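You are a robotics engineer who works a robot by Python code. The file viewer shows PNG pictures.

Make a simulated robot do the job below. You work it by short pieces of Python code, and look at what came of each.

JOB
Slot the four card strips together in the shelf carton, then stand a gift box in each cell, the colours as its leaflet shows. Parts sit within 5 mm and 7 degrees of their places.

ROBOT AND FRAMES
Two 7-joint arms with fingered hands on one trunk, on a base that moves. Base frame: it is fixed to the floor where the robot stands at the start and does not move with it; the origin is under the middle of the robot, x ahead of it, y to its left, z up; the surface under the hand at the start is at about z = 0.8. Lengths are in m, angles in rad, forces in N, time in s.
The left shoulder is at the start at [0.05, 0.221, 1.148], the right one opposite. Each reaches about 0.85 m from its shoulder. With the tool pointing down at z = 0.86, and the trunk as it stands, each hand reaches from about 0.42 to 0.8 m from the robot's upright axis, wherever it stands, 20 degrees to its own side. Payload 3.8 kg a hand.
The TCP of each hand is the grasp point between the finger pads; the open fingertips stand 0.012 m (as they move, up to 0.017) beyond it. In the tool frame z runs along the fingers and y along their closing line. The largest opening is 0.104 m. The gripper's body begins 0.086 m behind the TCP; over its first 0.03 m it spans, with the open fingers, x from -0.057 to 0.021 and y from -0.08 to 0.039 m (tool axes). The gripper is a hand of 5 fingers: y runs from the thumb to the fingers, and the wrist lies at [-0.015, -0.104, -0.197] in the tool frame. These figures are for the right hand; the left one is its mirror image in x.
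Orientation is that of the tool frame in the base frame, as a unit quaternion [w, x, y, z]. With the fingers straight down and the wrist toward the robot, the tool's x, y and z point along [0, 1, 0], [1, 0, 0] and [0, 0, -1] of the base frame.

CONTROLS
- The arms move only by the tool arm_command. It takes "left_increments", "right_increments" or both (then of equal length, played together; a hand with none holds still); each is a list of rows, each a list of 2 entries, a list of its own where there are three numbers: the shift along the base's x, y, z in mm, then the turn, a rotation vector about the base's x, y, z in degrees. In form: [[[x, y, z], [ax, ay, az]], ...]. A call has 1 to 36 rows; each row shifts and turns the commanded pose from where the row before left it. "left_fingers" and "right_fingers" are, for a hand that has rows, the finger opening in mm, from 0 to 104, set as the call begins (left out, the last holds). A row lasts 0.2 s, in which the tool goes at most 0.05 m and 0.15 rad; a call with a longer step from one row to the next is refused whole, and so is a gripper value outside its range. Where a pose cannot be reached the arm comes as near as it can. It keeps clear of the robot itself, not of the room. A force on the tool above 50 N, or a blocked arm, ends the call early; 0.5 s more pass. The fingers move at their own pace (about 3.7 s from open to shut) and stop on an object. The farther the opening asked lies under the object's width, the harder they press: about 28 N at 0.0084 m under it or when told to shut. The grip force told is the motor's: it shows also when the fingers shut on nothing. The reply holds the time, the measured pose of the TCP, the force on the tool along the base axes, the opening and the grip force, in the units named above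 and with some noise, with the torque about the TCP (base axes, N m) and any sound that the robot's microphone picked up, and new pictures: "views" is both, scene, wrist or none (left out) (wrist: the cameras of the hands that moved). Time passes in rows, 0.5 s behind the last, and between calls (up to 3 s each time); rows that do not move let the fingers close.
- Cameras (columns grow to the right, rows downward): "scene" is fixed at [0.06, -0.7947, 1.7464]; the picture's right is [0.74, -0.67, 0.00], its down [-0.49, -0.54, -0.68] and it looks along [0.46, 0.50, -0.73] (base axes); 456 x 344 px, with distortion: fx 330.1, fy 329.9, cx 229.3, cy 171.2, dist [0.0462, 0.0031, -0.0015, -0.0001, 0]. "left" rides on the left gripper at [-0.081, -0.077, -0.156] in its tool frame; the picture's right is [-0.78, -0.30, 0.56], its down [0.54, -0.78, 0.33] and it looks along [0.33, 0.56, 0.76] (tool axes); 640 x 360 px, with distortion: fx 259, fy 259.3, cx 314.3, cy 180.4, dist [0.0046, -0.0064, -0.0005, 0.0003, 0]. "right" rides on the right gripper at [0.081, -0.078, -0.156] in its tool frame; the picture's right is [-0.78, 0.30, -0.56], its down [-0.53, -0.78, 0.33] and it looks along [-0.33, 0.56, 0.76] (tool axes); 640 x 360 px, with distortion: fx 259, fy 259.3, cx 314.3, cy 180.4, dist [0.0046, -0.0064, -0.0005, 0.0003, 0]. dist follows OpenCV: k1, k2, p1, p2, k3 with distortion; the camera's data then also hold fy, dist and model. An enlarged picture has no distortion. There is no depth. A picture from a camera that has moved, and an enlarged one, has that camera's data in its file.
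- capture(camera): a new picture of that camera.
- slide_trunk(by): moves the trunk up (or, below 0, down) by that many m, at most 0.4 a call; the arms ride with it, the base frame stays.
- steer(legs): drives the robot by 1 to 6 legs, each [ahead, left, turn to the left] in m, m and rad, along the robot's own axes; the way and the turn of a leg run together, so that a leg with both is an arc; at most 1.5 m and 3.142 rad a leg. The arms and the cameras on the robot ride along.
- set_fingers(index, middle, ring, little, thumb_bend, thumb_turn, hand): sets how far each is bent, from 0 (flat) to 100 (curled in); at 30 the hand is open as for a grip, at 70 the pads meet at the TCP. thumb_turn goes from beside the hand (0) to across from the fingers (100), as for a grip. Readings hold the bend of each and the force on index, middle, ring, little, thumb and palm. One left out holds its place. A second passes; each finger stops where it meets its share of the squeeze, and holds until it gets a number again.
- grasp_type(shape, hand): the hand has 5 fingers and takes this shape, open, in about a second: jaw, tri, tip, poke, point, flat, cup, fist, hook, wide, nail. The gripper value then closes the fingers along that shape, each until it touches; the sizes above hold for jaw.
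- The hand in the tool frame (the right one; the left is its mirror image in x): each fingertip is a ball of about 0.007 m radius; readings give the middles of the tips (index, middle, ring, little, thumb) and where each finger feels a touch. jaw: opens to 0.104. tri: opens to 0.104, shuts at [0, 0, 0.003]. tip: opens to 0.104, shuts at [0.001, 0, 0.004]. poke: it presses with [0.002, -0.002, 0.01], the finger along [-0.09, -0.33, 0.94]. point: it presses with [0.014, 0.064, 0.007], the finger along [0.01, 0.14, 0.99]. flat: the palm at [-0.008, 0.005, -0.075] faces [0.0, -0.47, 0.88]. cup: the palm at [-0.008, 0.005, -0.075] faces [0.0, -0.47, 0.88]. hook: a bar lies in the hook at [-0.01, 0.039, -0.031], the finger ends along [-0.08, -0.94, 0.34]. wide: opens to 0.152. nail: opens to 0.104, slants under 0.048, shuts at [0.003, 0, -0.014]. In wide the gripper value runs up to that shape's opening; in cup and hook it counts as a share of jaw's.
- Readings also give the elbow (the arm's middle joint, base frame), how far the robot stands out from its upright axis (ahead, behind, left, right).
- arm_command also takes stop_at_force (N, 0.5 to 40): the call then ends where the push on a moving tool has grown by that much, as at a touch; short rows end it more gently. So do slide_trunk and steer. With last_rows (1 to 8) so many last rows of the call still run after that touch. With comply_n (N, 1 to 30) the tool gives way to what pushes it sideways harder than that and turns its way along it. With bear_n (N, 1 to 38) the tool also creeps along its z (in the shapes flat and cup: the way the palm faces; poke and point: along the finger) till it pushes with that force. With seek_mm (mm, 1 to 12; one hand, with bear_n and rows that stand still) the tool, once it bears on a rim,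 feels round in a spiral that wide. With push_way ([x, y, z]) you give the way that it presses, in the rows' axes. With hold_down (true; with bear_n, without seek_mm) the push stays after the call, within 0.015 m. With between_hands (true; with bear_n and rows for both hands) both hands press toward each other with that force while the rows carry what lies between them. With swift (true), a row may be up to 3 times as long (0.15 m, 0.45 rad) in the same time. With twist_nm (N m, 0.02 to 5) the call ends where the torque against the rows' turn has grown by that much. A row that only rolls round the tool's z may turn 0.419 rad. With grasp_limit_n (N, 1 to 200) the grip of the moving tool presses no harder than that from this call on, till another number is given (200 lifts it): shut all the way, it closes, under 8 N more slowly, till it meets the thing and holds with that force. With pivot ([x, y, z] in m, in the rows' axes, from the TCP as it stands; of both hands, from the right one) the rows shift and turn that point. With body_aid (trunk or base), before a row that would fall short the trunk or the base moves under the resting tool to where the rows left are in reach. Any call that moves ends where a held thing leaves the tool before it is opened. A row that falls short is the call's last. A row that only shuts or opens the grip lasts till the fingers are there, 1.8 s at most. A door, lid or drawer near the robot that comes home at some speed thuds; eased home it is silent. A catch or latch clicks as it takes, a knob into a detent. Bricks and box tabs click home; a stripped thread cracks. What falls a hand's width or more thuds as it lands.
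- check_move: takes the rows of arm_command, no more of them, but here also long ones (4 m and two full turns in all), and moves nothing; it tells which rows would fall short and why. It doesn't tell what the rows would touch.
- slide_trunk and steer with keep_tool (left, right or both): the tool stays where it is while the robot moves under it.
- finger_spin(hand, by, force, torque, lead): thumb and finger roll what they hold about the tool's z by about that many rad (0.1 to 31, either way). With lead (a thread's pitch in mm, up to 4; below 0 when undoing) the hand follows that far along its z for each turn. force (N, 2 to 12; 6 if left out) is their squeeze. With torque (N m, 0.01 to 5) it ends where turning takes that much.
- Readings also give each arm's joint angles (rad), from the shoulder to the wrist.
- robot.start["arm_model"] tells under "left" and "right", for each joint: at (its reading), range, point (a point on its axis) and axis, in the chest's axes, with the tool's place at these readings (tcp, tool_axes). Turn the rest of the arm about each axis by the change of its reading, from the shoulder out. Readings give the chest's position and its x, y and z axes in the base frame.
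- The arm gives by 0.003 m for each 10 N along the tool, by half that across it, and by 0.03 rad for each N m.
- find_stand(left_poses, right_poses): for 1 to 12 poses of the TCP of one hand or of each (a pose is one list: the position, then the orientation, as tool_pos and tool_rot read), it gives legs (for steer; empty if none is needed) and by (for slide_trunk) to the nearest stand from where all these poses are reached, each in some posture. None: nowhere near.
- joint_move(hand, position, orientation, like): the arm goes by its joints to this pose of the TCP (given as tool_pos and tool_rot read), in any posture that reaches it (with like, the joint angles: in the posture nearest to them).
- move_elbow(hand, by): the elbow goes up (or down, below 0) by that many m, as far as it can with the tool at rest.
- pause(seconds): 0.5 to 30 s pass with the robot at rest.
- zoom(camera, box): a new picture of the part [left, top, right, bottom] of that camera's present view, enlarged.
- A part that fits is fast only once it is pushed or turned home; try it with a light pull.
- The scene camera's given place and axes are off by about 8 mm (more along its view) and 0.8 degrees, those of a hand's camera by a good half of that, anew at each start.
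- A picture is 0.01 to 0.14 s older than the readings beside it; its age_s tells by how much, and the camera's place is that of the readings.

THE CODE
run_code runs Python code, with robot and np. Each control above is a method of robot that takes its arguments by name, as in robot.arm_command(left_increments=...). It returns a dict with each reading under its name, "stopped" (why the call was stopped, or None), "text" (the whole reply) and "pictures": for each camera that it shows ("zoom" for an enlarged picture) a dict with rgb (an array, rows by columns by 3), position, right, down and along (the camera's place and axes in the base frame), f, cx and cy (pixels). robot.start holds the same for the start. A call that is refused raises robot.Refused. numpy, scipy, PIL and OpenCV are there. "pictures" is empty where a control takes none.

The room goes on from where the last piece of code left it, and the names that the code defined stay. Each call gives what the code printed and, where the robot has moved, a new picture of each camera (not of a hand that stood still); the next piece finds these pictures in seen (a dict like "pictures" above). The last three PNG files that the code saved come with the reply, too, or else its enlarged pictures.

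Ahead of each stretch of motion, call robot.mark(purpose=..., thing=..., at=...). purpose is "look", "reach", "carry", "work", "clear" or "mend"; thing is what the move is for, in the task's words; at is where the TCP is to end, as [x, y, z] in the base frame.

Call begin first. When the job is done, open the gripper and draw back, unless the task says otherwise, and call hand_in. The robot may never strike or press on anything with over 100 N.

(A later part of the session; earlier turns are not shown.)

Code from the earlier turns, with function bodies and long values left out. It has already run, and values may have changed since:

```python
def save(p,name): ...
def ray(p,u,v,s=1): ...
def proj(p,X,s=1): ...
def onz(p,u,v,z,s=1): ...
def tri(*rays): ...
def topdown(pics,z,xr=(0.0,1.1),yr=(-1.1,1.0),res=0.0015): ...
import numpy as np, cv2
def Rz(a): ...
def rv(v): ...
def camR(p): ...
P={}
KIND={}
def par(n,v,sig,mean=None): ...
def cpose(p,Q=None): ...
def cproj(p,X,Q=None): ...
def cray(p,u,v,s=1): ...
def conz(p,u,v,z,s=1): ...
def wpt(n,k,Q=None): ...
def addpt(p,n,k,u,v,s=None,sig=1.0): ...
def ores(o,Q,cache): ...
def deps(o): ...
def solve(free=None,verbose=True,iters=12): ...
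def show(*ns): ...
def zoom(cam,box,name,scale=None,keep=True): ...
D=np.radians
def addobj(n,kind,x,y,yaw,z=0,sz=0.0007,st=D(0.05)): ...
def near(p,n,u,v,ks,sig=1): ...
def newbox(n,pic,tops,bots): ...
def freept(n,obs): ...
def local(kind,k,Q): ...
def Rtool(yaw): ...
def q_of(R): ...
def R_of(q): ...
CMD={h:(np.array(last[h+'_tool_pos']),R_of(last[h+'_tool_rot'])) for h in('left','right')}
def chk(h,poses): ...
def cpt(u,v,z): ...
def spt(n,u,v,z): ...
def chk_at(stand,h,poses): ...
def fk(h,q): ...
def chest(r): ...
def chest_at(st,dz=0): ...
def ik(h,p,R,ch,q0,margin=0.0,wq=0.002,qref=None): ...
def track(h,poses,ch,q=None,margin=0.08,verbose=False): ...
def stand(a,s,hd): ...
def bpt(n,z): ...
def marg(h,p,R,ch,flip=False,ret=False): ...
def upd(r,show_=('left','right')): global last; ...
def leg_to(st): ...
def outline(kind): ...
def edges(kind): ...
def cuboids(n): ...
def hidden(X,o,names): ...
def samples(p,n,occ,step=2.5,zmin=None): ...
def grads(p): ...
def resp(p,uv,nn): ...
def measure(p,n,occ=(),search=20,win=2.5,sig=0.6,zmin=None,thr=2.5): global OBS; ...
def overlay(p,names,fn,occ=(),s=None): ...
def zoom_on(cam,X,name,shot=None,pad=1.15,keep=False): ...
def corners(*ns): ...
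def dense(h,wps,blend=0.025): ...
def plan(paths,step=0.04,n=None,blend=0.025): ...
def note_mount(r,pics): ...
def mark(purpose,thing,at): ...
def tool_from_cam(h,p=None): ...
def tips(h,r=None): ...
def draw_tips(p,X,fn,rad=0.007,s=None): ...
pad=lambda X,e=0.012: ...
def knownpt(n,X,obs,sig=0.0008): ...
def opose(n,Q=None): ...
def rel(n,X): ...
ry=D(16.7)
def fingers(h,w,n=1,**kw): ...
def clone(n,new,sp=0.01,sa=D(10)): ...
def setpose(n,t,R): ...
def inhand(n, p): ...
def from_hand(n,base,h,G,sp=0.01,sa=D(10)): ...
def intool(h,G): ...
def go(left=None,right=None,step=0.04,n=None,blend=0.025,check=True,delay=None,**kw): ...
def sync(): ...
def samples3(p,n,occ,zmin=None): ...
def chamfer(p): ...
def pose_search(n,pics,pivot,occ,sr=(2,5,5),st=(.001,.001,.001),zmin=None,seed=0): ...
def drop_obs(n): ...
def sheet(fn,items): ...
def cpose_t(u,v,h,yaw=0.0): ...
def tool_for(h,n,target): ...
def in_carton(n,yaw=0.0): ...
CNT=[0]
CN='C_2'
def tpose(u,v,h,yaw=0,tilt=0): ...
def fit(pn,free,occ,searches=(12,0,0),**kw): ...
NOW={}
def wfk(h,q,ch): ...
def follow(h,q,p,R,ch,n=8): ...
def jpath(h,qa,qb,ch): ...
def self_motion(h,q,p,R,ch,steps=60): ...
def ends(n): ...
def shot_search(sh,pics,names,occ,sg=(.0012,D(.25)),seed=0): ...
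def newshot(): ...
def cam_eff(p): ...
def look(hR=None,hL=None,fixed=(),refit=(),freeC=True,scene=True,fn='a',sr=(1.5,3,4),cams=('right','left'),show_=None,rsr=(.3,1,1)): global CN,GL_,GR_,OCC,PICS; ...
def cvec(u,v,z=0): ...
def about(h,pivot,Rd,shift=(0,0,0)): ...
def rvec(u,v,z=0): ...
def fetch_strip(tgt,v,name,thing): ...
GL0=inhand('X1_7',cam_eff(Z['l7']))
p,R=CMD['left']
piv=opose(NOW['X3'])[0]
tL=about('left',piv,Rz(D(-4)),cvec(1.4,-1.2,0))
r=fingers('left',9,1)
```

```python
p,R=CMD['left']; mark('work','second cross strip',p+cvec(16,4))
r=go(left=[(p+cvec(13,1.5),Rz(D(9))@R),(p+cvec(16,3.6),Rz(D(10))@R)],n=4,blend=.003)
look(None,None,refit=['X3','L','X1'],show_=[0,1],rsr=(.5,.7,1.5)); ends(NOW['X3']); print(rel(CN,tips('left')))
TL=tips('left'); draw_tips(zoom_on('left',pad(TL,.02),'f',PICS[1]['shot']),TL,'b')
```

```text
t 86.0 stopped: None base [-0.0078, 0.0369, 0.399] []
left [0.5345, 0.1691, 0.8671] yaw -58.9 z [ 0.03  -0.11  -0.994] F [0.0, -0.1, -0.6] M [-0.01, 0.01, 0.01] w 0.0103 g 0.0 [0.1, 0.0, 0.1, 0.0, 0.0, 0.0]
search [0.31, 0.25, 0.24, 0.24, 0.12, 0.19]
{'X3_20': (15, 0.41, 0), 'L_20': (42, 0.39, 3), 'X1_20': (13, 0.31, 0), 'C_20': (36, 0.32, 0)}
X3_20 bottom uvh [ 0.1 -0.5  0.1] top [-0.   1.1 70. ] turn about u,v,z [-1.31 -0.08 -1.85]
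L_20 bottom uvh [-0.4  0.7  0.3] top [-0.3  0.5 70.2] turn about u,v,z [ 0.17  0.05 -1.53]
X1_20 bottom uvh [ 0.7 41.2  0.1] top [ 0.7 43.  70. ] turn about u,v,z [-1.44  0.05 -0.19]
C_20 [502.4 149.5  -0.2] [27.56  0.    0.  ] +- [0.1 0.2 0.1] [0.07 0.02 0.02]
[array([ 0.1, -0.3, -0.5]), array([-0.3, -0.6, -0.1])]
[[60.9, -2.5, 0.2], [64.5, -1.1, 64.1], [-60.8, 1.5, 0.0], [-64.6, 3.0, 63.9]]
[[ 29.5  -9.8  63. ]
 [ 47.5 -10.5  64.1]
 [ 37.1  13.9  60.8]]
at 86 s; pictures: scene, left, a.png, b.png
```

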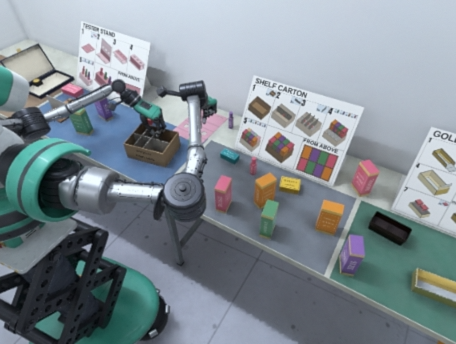

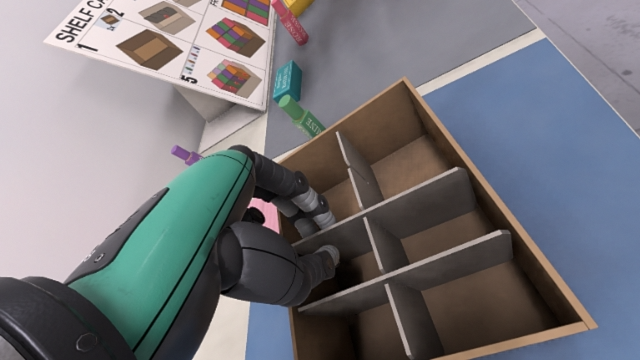

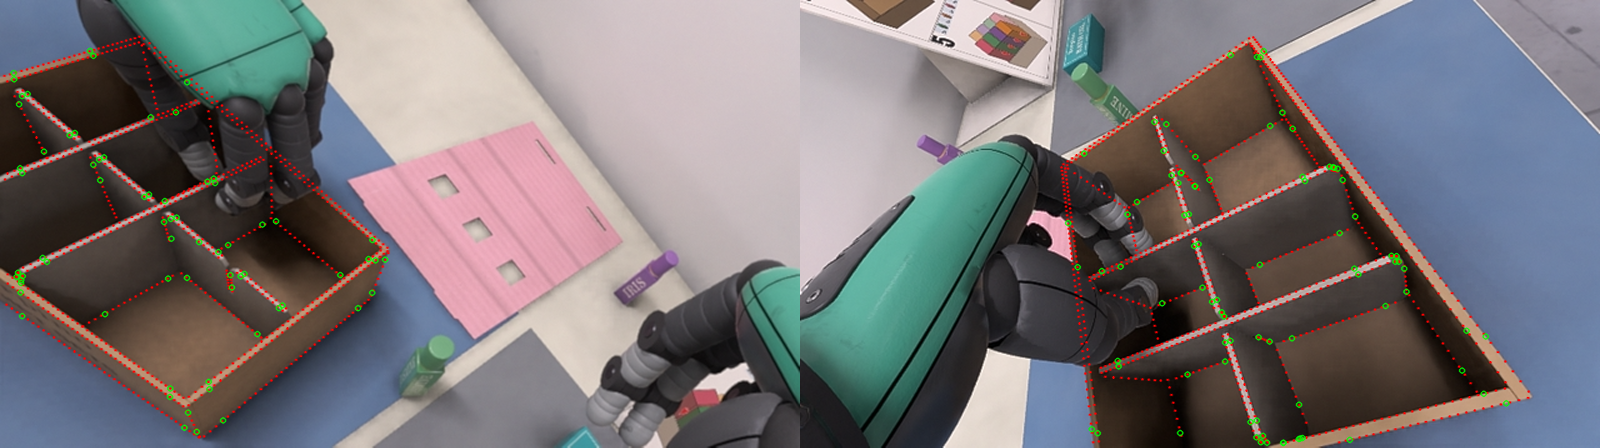

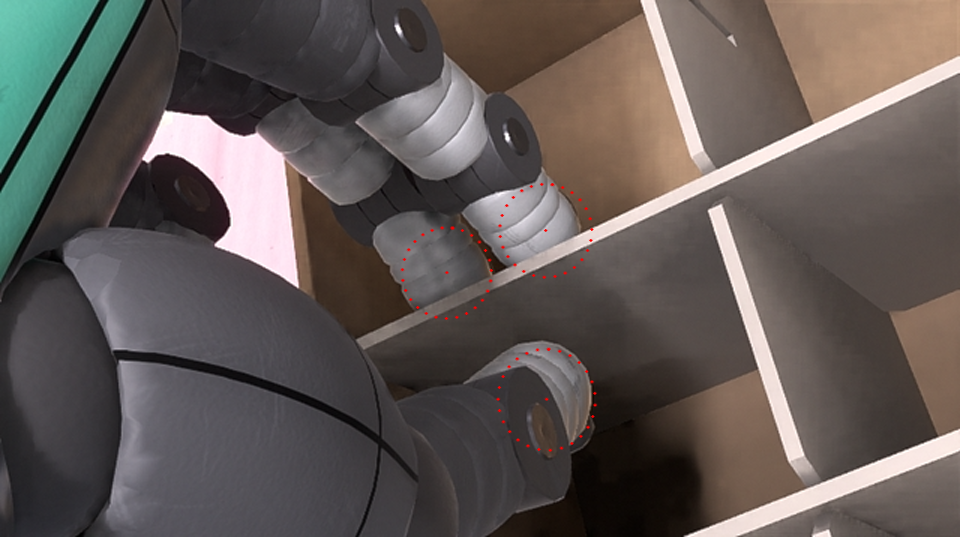

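```python
p,R=CMD['left']
r=go(left=[(p+cvec(0,2.7),Rz(D(3))@R)],n=3)
look(None,None,refit=['X3','L','X1'],show_=[0,1],rsr=(.5,.7,1.5)); ends(NOW['X3']); print(rel(CN,tips('left')))
```

```text
t 87.3 stopped: None base [-0.0078, 0.0369, 0.399] []
left [0.5353, 0.1734, 0.8665] yaw -55.5 z [ 0.034 -0.111 -0.993] F [-0.4, -0.1, -0.6] M [0.03, 0.01, 0.04] w 0.0103 g 0.0 [0.0, 0.0, 0.1, 0.0, 0.0, 0.1]
search [0.36, 0.23, 0.24, 0.28, 0.15, 0.24]
{'X3_21': (15, 0.49, 0), 'L_21': (38, 0.34, 3), 'X1_21': (14, 0.42, 1), 'C_21': (40, 0.44, 1)}
X3_21 bottom uvh [0.3 1.1 0.5] top [ 0.3  1.  70.4] turn about u,v,z [0.08 0.01 1.61]
L_21 bottom uvh [-0.2  0.9  0.1] top [-0.1  0.6 70. ] turn about u,v,z [ 0.3   0.03 -1.45]
X1_21 bottom uvh [ 0.7 41.   0.2] top [ 0.7 43.  70.1] turn about u,v,z [-1.58 -0.05 -0.15]
C_21 [502.3 149.7  -0.2] [27.64  0.    0.  ] +- [0.1 0.2 0.1] [0.07 0.02 0.02]
[array([ 0.2, -0.4, -0.6]), array([ 0.1, -0.6,  0.1])]
[[61.2, 2.8, 0.5], [64.8, 2.8, 64.4], [-60.6, -0.6, 0.5], [-64.3, -0.8, 64.4]]
[[31.3 -7.  63.5]
 [49.3 -6.7 64.6]
 [37.6 17.1 61.3]]
at 87 s; pictures: scene, left, a.png
```

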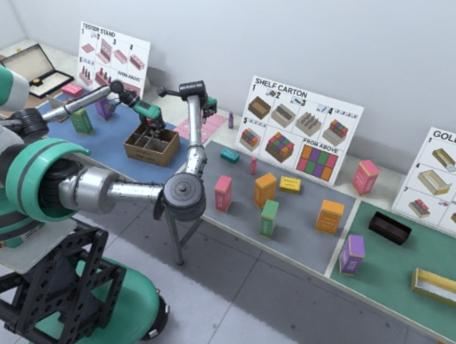

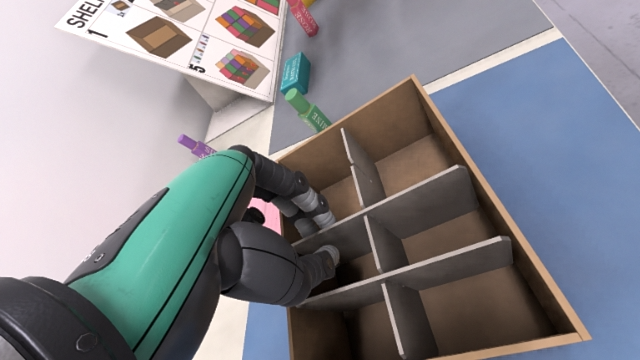

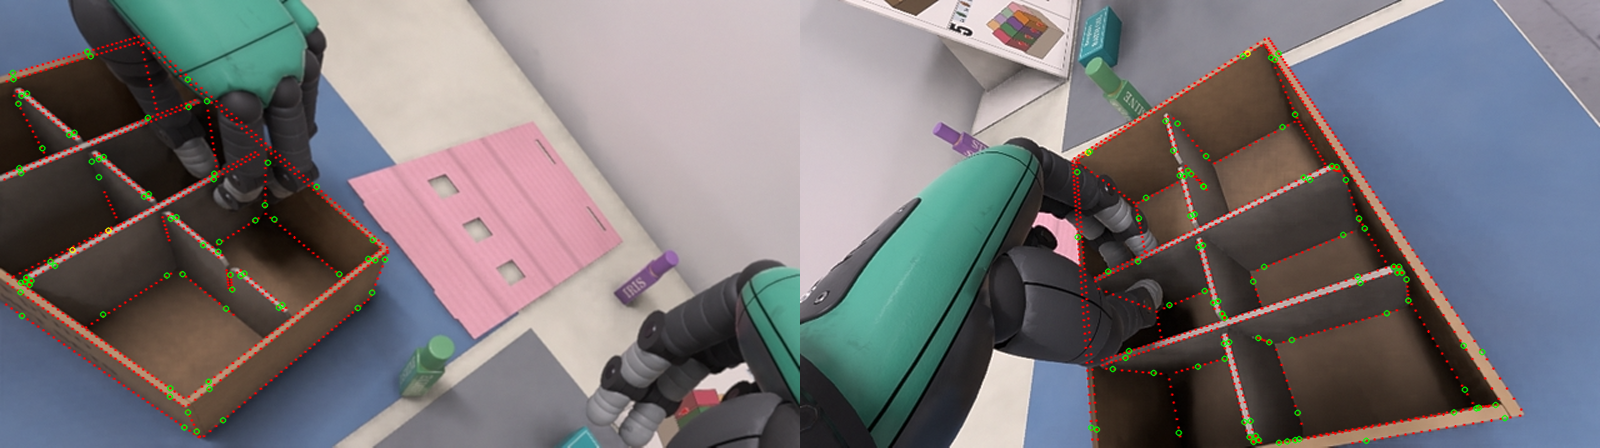

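```python
pl,Rl=CMD['left']; tgt=spt('X2b',0.0012,.024,.8728)
mark('reach','third cross strip',tgt)
r=go(left=[(pl+cvec(0,-3,8),Rl),(pl+cvec(0,-3,45),Rl),(pl+[-.04,.08,.12],Rtool(D(-50))),(spt('X2b',0,0,.985),Rtool(ry)),(tgt+[0,0,.027],Rtool(ry))],blend=0.025)
print(r['left_joint angles'])
sl=newshot(); clone('X2b','X2c',.002,D(1.5)); occ=['X2c','VL','GL']
a=zoom_on('left',corners('X2c'),'z4',sl); b=zoom_on('left',corners('VL','GL'),'z5',sl); c=zoom_on('scene',corners('X2c'),'z6')
print(shot_search(sl,[a,b],['VL','GL'],occ),pose_search('X2c',[a,c],opose('X2c')[0],occ,sr=(.3,1,.5)))
fit([(a,occ),(b,occ),(c,occ)],['X2c',sl],occ,(0,0)); show('X2b','X2c',sl); sheet('a',[(p,occ) for p in(a,b)])
print(rel('X2c',tips('left')),rel('X2c',tool_from_cam('left',cam_eff(a))[0]),rel('X2c',CMD['left'][0]))
```

```text
t 91.4 stopped: None base [-0.0078, 0.0369, 0.399] []
left [0.3275, 0.6686, 0.9001] yaw 16.6 z [ 0.    -0.003 -1.   ] F [0.7, -0.9, 0.0] M [0.01, 0.03, -0.02] w 0.0103 g 0.0 [0.0, 0.0, 0.0, 0.0, 0.0, 0.0]
[0.545, 1.131, -0.223, 1.573, 1.166, -1.129, -0.007]
0.07 0.38
{'X2c': (26, 0.3, 1), 'VL': (5, 0.27, 0), 'GL': (2, 0.12, 0)}
X2b [334.3 647.2   9.1] [16.7   0.01  0.66] +- [0.2 0.4 0.5] [0.11 0.3  0.15]
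X2c [332.3 646.4   7.5] [16.68  0.03  2.79] +- [0.2 0.3 0.4] [0.09 0.21 0.13]
shot60 [0.9 0.1 0.9] [0.   0.04 0.  ] +- [0.4 0.4 0.4] [0.08 0.08 0.06]
[[  8.3  12.7  87.6]
 [ 10.3  30.6  89.1]
 [-14.8  21.8  87. ]] [-2.3 21.9 89.5] [-1.1 24.2 90.3]
at 91 s; pictures: scene, left, a.png
```

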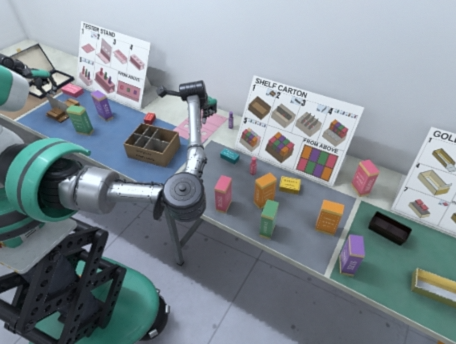

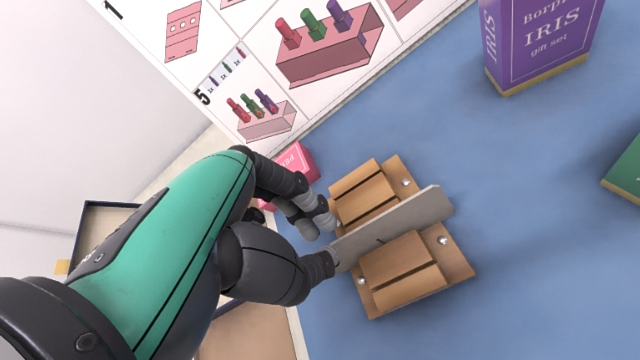

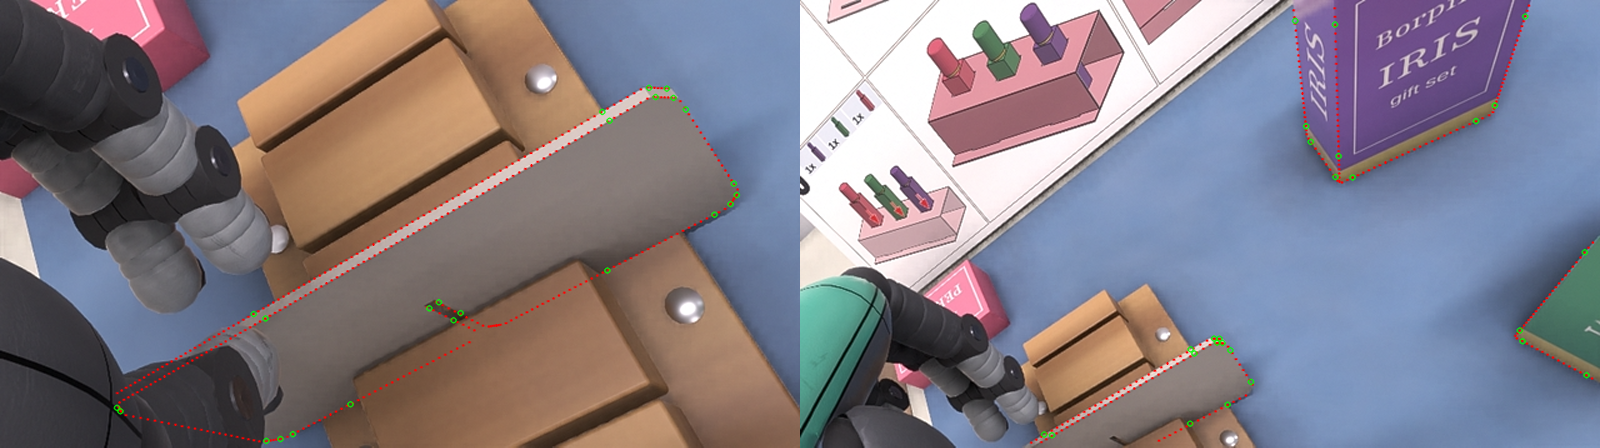

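```python
def fetch_strip(tgt,v,thing,F):
    mark('reach',thing,tgt)
    r=go(left=[(tgt,Rtool(ry))],n=4)
    assert r['stopped'] is None and max(r['left_finger forces'])<1.5, r.get('left_touch')
    r=fingers('left',0,1,grasp_limit_n=F); assert r['left_finger forces'][4]>3
    from_hand('tmp','X1','left',GL0); tL=tool_for('left','tmp',tpose(-.0005,v,.079,-90)); tE=tool_for('left','tmp',tpose(0,v,0,-90))
    mark('carry',thing,tE[0])
    r=go(left=[(tgt+[0,0,.035],Rtool(ry))],n=3)
    r=go(left=[(tgt+[0,0,.155],Rtool(ry)),(tL[0]+cvec(0,50,80),Rz(D(8))@tL[1]),tL],blend=0.04); print(r['left_joint angles'],r['left_fingertips'])
fetch_strip(CMD['left'][0]+rvec(.5,1.5,-27.5),-.0412,'third cross strip',10)
GL_=GL0; NOW['X2']='X2'
look(None,'X2',refit=['L','X1','X3'],show_=[0,2,3,4],sr=(1,2,3)); ends(NOW['L']); ends(NOW['X2'])
```

```text
t 92.6 stopped: None base [-0.0077, 0.0369, 0.399] []
left [0.3272, 0.6706, 0.8712] yaw 16.6 z [-0.001 -0.002 -1.   ] F [0.3, 0.5, -1.0] M [-0.03, 0.01, -0.03] w 0.0103 g 0.0 [0.0, 0.1, 0.0, 0.0, 0.0, 0.0]
t 93.9 stopped: None base [-0.0077, 0.0369, 0.399] []
left [0.3277, 0.6706, 0.8714] yaw 16.6 z [ 0.  0. -1.] F [0.0, 0.5, 0.8] M [-0.02, -0.01, 0.04] w 0.0016 g 10.3 [4.3, 3.2, 0.0, 0.0, 7.5, 0.0]
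[[-0.0081, 0.0059, 0.0041], [0.0096, 0.0065, 0.0026], [0.0249, -0.0063, -0.0599], [0.036, -0.0081, -0.0661], [0.0003, -0.0074, 0.0019]]
t 95.0 stopped: None base [-0.0078, 0.0369, 0.399] []
left [0.3274, 0.6707, 0.9072] yaw 16.6 z [ 0.  0. -1.] F [0.4, -0.1, 0.0] M [-0.05, -0.01, 0.01] w 0.0014 g 10.0 [3.9, 3.7, 0.1, 0.1, 7.5, 0.0]
t 99.6 stopped: None base [-0.0078, 0.0369, 0.399] []
left [0.542, 0.1228, 0.9443] yaw -66.3 z [ 0.027 -0.062 -0.998] F [-0.5, -1.3, 0.3] M [-0.01, 0.03, -0.02] w 0.0017 g 9.9 [4.2, 3.6, 0.0, 0.0, 7.8, 0.0]
[1.255, -0.01, -0.841, 1.112, 1.265, -1.382, -0.71] [[-0.0093, 0.0048, 0.0028], [0.0096, 0.0065, 0.0026], [0.0259, -0.0042, -0.066], [0.0364, -0.005, -0.0695], [-0.0005, -0.0066, 0.0025]]
search [0.35, 0.2, 0.19, 0.31, 0.12, 0.17, 0.13]
{'X2_22': (59, 0.46, 2), 'L_22': (50, 0.38, 2), 'X1_22': (15, 0.41, 0), 'X3_22': (17, 0.2, 0), 'C_22': (50, 0.41, 1)}
left in hand (array([ -7.5, -23.8, -60.8]), array([-1.06,  4.75, -2.14]))
X2_22 bottom uvh [ -1.7 -37.   77.5] top [ -0.6 -38.  147.4] turn about u,v,z [ 0.8   1.01 -6.12]
L_22 bottom uvh [-0.2  0.7  0.3] top [-0.3  0.6 70.2] turn about u,v,z [ 0.05 -0.07 -1.62]
X1_22 bottom uvh [ 0.7 41.8  0.2] top [ 0.7 42.9 70.1] turn about u,v,z [-0.86 -0.02 -0.1 ]
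X3_22 bottom uvh [0.2 0.8 0.3] top [ 0.1  0.9 70.2] turn about u,v,z [-0.09 -0.09  1.59]
C_22 [502.5 150.   -0.2] [27.6  0.   0. ] +- [0.1 0.2 0.1] [0.07 0.02 0.02]
[array([-0.2, -0.8, -0.5]), array([ 0.3, -0.5, -0.1])]
[[2.0, 79.0, 0.3], [2.0, 82.6, 64.2], [-2.5, -77.6, 0.2], [-2.6, -81.3, 64.1]]
[[58.8, -43.5, 76.4], [63.5, -44.8, 140.2], [-62.3, -30.5, 78.6], [-64.9, -31.1, 142.6]]
at 100 s; pictures: scene, left, a.png
```

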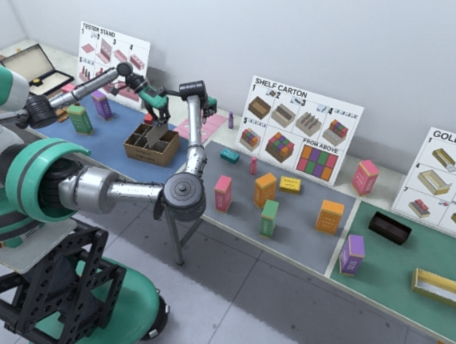

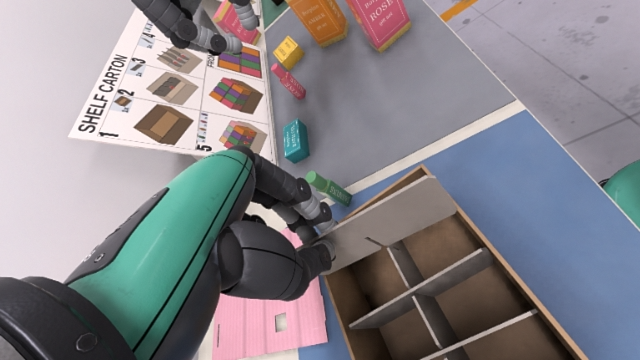

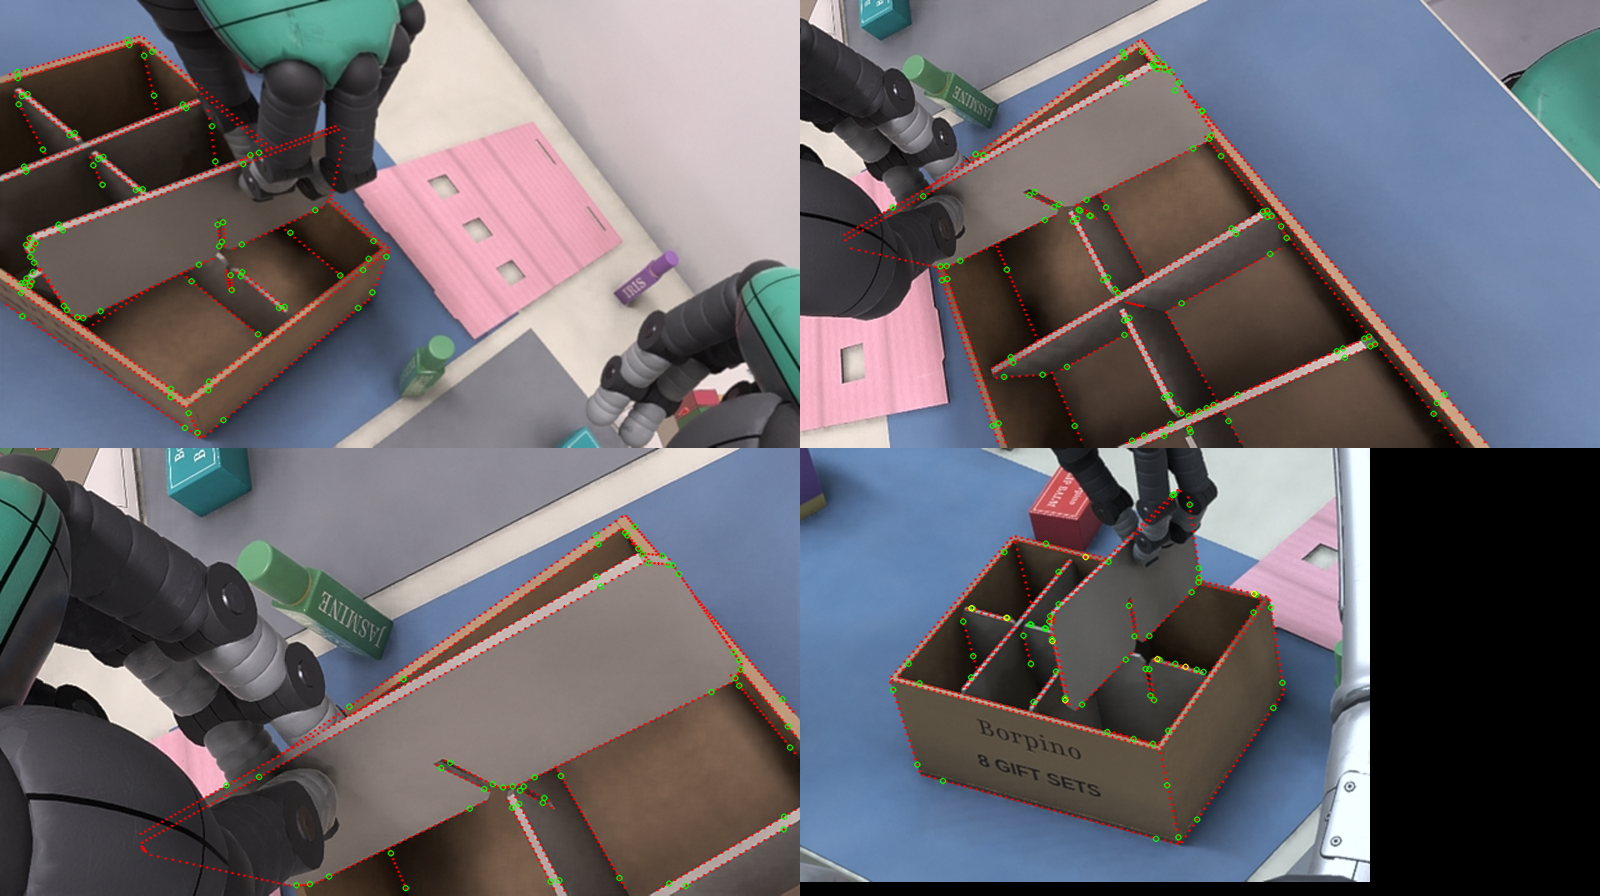

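```python
mark('work','third cross strip',tool_for('left',NOW['X2'],tpose(0,-.041,0,-90))[0])
tL=tool_for('left',NOW['X2'],tpose(-.0003,-.0411,.074,-89.5)); tL2=tool_for('left',NOW['X2'],tpose(-.0003,-.0411,.0695,-89.5))
r=go(left=[tL,tL2],n=6,blend=.002); print(r['left_fingertips'])
look(None,'X2',refit=['L','X1','X3'],show_=[0,3],sr=(1,2,3)); ends(NOW['X2'])
```

```text
t 101.1 stopped: None base [-0.0078, 0.0369, 0.399] []
left [0.5426, 0.1233, 0.9379] yaw -59.9 z [ 0.057 -0.059 -0.997] F [-0.7, -0.4, 0.1] M [-0.02, 0.0, -0.03] w 0.0017 g 10.4 [4.2, 3.6, 0.0, 0.0, 7.8, 0.1]
[[-0.0093, 0.0048, 0.0028], [0.0096, 0.0065, 0.0026], [0.0259, -0.0042, -0.066], [0.0364, -0.005, -0.0695], [-0.0005, -0.0066, 0.0025]]
search [0.28, 0.19, 0.11, 0.29, 0.13, 0.31, 0.14]
{'X2_23': (56, 0.36, 2), 'L_23': (46, 0.37, 3), 'X1_23': (19, 0.32, 0), 'X3_23': (19, 0.34, 0), 'C_23': (51, 0.35, 1)}
left in hand (array([ -7.7, -23.9, -60.9]), array([-1.21,  4.84, -2.49]))
X2_23 bottom uvh [  0.9 -40.4  70.6] top [  0.9 -40.8 140.4] turn about u,v,z [ 0.3  -0.01  0.02]
L_23 bottom uvh [-0.4  0.6  0.4] top [-0.4  0.5 70.3] turn about u,v,z [ 0.08 -0.03 -1.63]
X1_23 bottom uvh [ 0.5 41.5  0.1] top [ 0.6 43.  69.9] turn about u,v,z [-1.26  0.01 -0.14]
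X3_23 bottom uvh [0.  0.8 0.1] top [-0.1  0.9 69.9] turn about u,v,z [-0.14 -0.12  1.59]
C_23 [502.5 149.9  -0.2] [27.64  0.    0.  ] +- [0.1 0.2 0.1] [0.07 0.02 0.02]
[array([-0.1, -0.7, -0.6]), array([ 0.4,  0.2, -0.7])]
[[61.8, -40.4, 70.6], [65.5, -40.7, 134.5], [-60.0, -40.4, 70.5], [-63.7, -40.8, 134.4]]
at 101 s; pictures: scene, left, a.png
```

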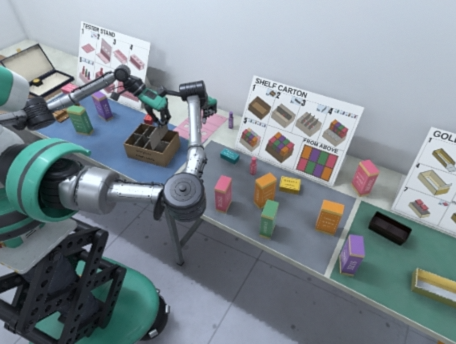

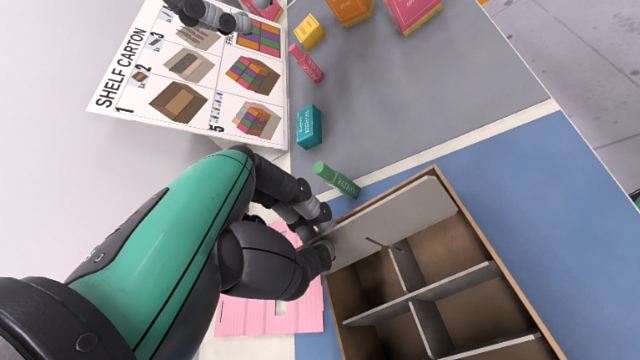

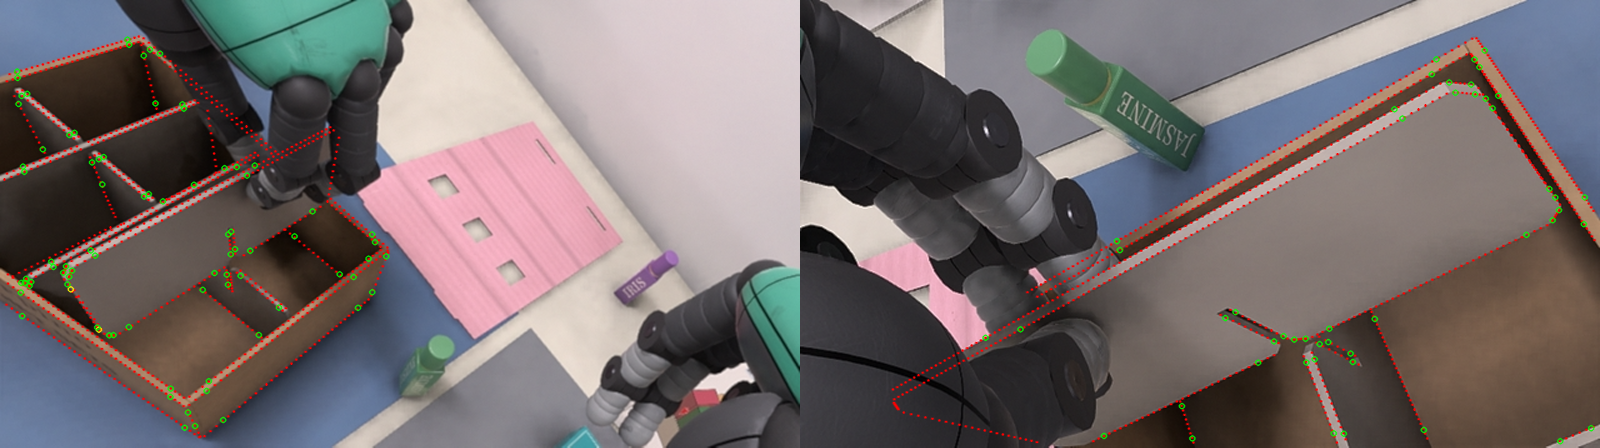

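```python
p,R=CMD['left']
r=go(left=[(p+cvec(-1.0,-.6,-2),R),(p+cvec(-1.0,-.6,-30),R)],n=11,blend=.001,stop_at_force=3); print(r['left_fingertips'])
look(None,'X2',refit=['L','X1','X3'],show_=[0,3],sr=(1,2,3)); ends(NOW['X2'])
```

```text
t 103.6 stopped: None base [-0.0078, 0.0369, 0.399] []
left [0.5417, 0.1215, 0.9078] yaw -59.9 z [ 0.057 -0.059 -0.997] F [0.6, 0.7, -0.8] M [-0.01, -0.04, -0.03] w 0.0017 g 10.2 [4.3, 3.5, 0.1, 0.1, 8.0, 0.0]
[[-0.0093, 0.0048, 0.0028], [0.0096, 0.0065, 0.0026], [0.0259, -0.0042, -0.066], [0.0364, -0.005, -0.0695], [-0.0003, -0.0074, 0.002]]
search [0.36, 0.2, 0.21, 0.32, 0.13, 0.34, 0.19]
{'X2_24': (39, 0.45, 2), 'L_24': (50, 0.36, 2), 'X1_24': (20, 0.43, 0), 'X3_24': (24, 0.37, 0), 'C_24': (52, 0.42, 0)}
left in hand (array([ -7.6, -24. , -60.4]), array([-1.12,  4.76, -2.01]))
X2_24 bottom uvh [  0.1 -41.4  40.9] top [ -0.2 -41.8 110.7] turn about u,v,z [ 0.34 -0.2   0.62]
L_24 bottom uvh [-0.3  0.8  0.3] top [-0.3  0.4 70.2] turn about u,v,z [ 0.32 -0.01 -1.52]
X1_24 bottom uvh [ 0.4 41.3  0.5] top [ 0.1 42.7 70.3] turn about u,v,z [-1.12 -0.3  -0.24]
X3_24 bottom uvh [0.1 0.7 0.2] top [-0.2  0.8 70.1] turn about u,v,z [-0.11 -0.24  1.58]
C_24 [502.1 149.4  -0.2] [27.44  0.    0.  ] +- [0.1 0.2 0.1] [0.06 0.02 0.02]
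[array([-0.3, -0.6, -0.5]), array([ 0.5, -0. ,  0.1])]
[[61.0, -40.7, 41.1], [64.4, -41.1, 105.0], [-60.8, -42.0, 40.6], [-64.7, -42.5, 104.5]]
at 104 s; pictures: scene, left, a.png
```

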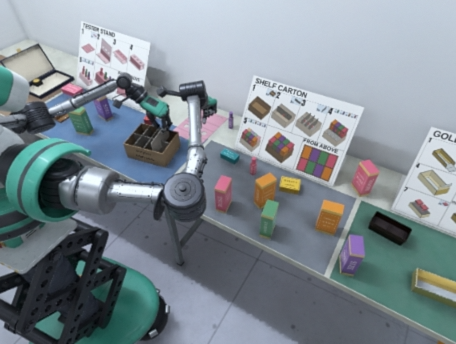

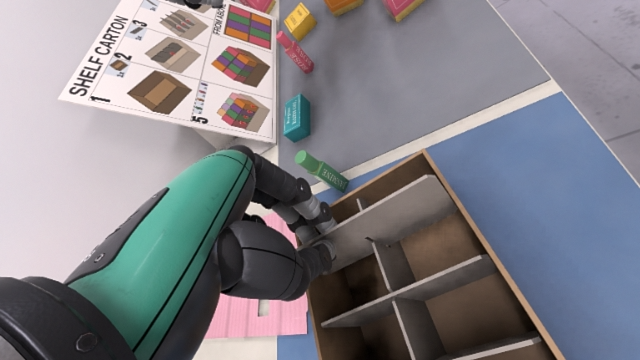

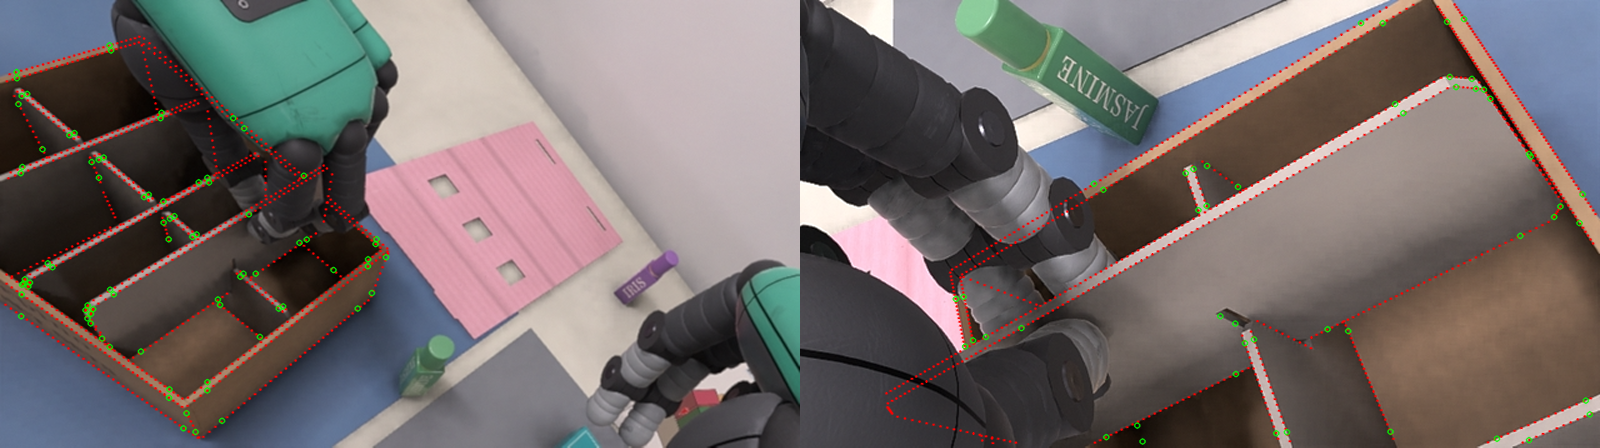

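```python
p,R=CMD['left']
r=go(left=[(p+cvec(-.3,.3,-5),R),(p+cvec(.2,.3,-40.6),R)],n=14,blend=.001,stop_at_force=3.5); print(r['left_fingertips'])
look(None,'X2',refit=['L','X1','X3'],show_=[0,3],sr=(1,2,4)); ends(NOW['X2'])
```

```text
t 106.7 stopped: None base [-0.0078, 0.0369, 0.399] []
left [0.5417, 0.1222, 0.8662] yaw -59.9 z [ 0.055 -0.06  -0.997] F [-0.3, -0.2, -1.3] M [0.02, -0.01, 0.02] w 0.0017 g 9.8 [4.3, 3.6, 0.0, 0.1, 7.9, 0.0]
[[-0.0093, 0.0048, 0.0028], [0.0096, 0.0065, 0.0026], [0.0259, -0.0042, -0.066], [0.0364, -0.005, -0.0695], [-0.0003, -0.0074, 0.002]]
search [0.38, 0.23, 0.37, 0.36, 0.16, 0.43, 0.31]
{'X2_25': (33, 0.56, 0), 'L_25': (45, 0.37, 0), 'X1_25': (17, 0.85, 1), 'X3_25': (24, 0.45, 0), 'C_25': (47, 0.5, 1)}
left in hand (array([ -7.4, -24.1, -60.7]), array([-1.06,  4.75, -1.97]))
X2_25 bottom uvh [ -0.3 -41.1  -0. ] top [ -0.4 -41.4  69.8] turn about u,v,z [ 0.27 -0.14  0.73]
L_25 bottom uvh [ 0.4  0.3 -0.1] top [ 0.4  0.4 69.8] turn about u,v,z [-0.02  0.01 -1.12]
X1_25 bottom uvh [ 0.3 41.2  0.5] top [-0.3 42.  70.4] turn about u,v,z [-0.66 -0.51 -0.53]
X3_25 bottom uvh [-0.1  0.9 -0.1] top [-0.2  0.5 69.8] turn about u,v,z [ 0.32 -0.17  1.61]
C_25 [502.  149.5  -0.2] [27.45  0.    0.  ] +- [0.1 0.2 0.1] [0.06 0.02 0.02]
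[array([-0.2, -0.4, -0.7]), array([ 0. ,  0.2, -0.2])]
[[60.6, -40.3, 0.1], [64.2, -40.6, 64.0], [-61.2, -41.9, -0.2], [-65.0, -42.2, 63.7]]
at 107 s; pictures: scene, left, a.png
```

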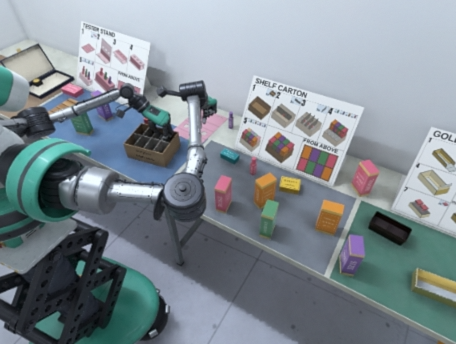

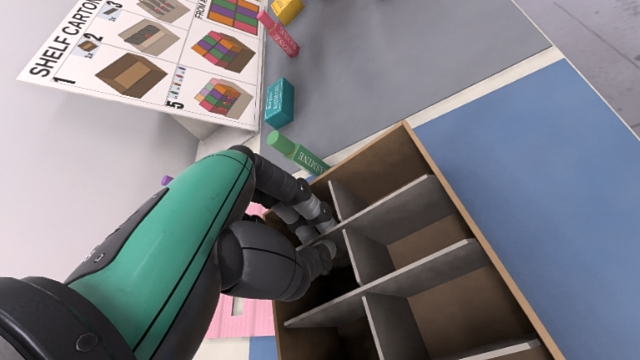

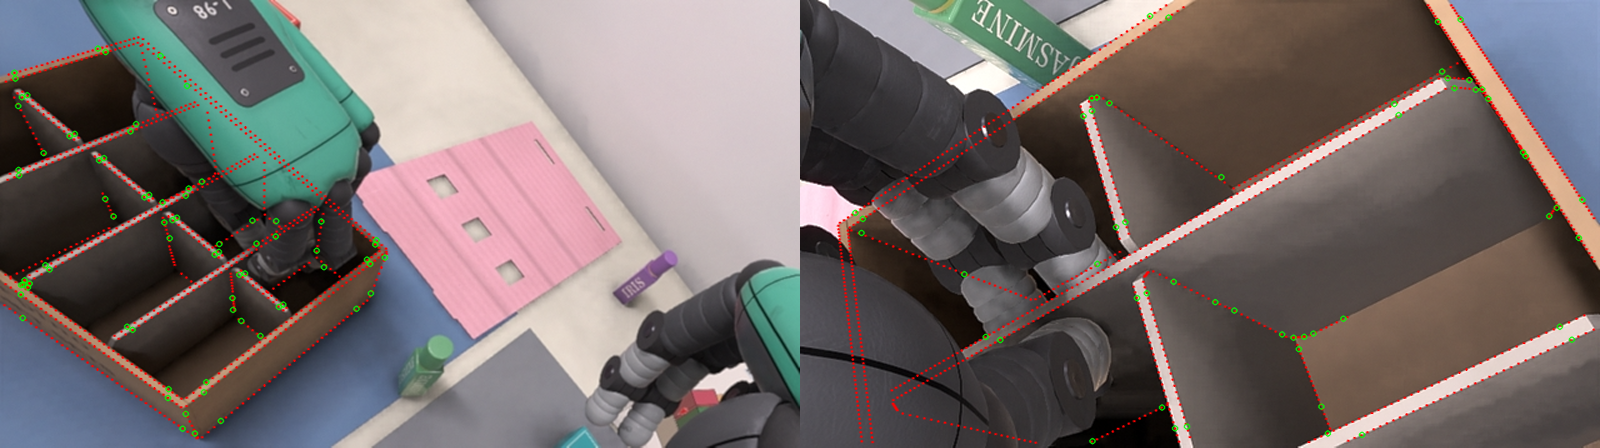

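```python
p,R=CMD['left']; mark('clear','third cross strip',p+[0,0,.035])
r=fingers('left',8,1)
r=go(left=[(p+[0,0,.035],R)],n=3)
solve([n for n in P if not(n.startswith(('L_','X1_','X2_','X3_','tmp')) or n in('X1s','X3s'))and False] or ['VL','GL'],verbose=False); show('VL','GL')
BT=P['tz'][0]+P['box'][2]; print(BT)
def box_grasp(n,yaw,depth=.012,dx=0): return np.array([P[n][0],P[n][1],BT-depth])+Rz(yaw)@np.array([.0005,dx,0]),Rtool(yaw)
g=box_grasp('VL',P['VL'][3]-np.pi/2); mark('reach','purple gift box',g[0])
r=go(left=[(p+[-.015,.07,.11],Rtool(D(-45))),(g[0]+[0,0,.07],g[1]),(g[0]+[0,0,.04],g[1])],left_fingers=52)
def see_box(h,n,others=(),fn='b'):
    sh=newshot(); CNT[0]+=1; m='%s_%d'%(n,CNT[0]); KIND[m]='box'; par(m,P[n].copy(),[.0012,.0012,.0004,D(.5),D(.03),D(.03)]); occ=[m]+list(others)
    a=zoom_on(h,corners(m),'bx%d'%CNT[0],sh,pad=1.3); print(shot_search(sh,[a],occ,occ,sg=(.0015,D(.15))))
    fit([(a,occ)],[m,sh],occ,(0,0,0)); show(n,m,sh); NOW[n]=m; sheet(fn,[(a,occ)])
    t,R=tool_from_cam(h,cam_eff(a)); print('tcp in box',rel(m,t),'cmd',rel(m,CMD[h][0])); return t,R
t,R=see_box('left','VL')
look(None,None,refit=['L','X1','X3','X2'],cams=('right',))
```

```text
t 108.0 stopped: None base [-0.0078, 0.0369, 0.399] []
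left [0.5418, 0.1222, 0.8664] yaw -59.9 z [ 0.057 -0.059 -0.997] F [-0.2, -0.5, -0.1] M [0.03, 0.0, -0.01] w 0.0094 g 0.1 [0.0, 0.0, 0.0, 0.0, 0.1, 0.1]
[[-0.0091, 0.0107, 0.0048], [0.0088, 0.0112, 0.0024], [0.0245, -0.007, -0.0591], [0.0376, -0.0082, -0.0649], [0.0005, -0.0107, 0.0025]]
t 109.0 stopped: None base [-0.0078, 0.0369, 0.399] []
left [0.54, 0.1216, 0.9019] yaw -60.0 z [ 0.059 -0.059 -0.997] F [-0.4, -0.1, 0.0] M [-0.03, 0.02, -0.03] w 0.0104 g 0.0 [0.1, 0.1, 0.0, 0.1, 0.0, 0.0]
VL [468.2 490.1  -0.2] [95.37 -0.01 -0.01] +- [0.1 0.1 0.1] [0.15 0.04 0.04]
GL [350.9 455.8   0.1] [-58.92  -0.    -0.01] +- [0.1 0.1 0.1] [0.12 0.04 0.04]
0.9239366214493543
t 112.0 stopped: None base [-0.0077, 0.0369, 0.399] []
left [0.468, 0.4873, 0.9512] yaw 5.2 z [-0.001 -0.004 -1.   ] F [-0.3, -0.2, -0.3] M [0.03, 0.04, -0.02] w 0.0523 g 0.0 [0.0, 0.0, 0.0, 0.0, 0.0, 0.0]
0.15
{'VL_26': (9, 0.45, 1)}
VL [468.2 490.1  -0.2] [95.37 -0.01 -0.01] +- [0.1 0.1 0.1] [0.15 0.04 0.04]
VL_26 [468.2 489.8  -0.1] [95.6  -0.01 -0.01] +- [0.7 0.7 0.4] [0.17 0.03 0.03]
shot69 [0.2 0.3 0.5] [-0.02 -0.01  0.03] +- [0.6 0.7 0.6] [0.08 0.08 0.09]
tcp in box [ -1.8  -0.5 149.7] cmd [  0.4  -0.6 150. ]
search [0.16, 0.06, 0.15, 0.23, 0.19, 0.14]
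{'L_27': (21, 0.64, 0), 'X1_27': (8, 0.65, 0), 'X3_27': (8, 0.45, 0), 'X2_27': (8, 0.59, 0), 'C_27': (25, 0.37, 0)}
L_27 bottom uvh [-0.1 -0.4  1.6] top [-0.1 -0.3 71.5] turn about u,v,z [-0.07 -0.07 -1.08]
X1_27 bottom uvh [-0.2 40.8  1. ] top [ 0.2 41.6 70.9] turn about u,v,z [-0.69  0.28  0.08]
X3_27 bottom uvh [-0.5  0.7 -0.2] top [ 0.1  0.6 69.7] turn about u,v,z [0.09 0.46 1.94]
X2_27 bottom uvh [ -1.  -41.3   0.5] top [ -0.9 -41.4  70.4] turn about u,v,z [0.09 0.06 0.75]
C_27 [502.  149.4  -0.2] [27.42  0.    0.  ] +- [0.1 0.2 0.1] [0.08 0.02 0.02]
[array([ 0.1, -0.3, -0.5])]
at 112 s; pictures: scene, left, b.png, a.png
```

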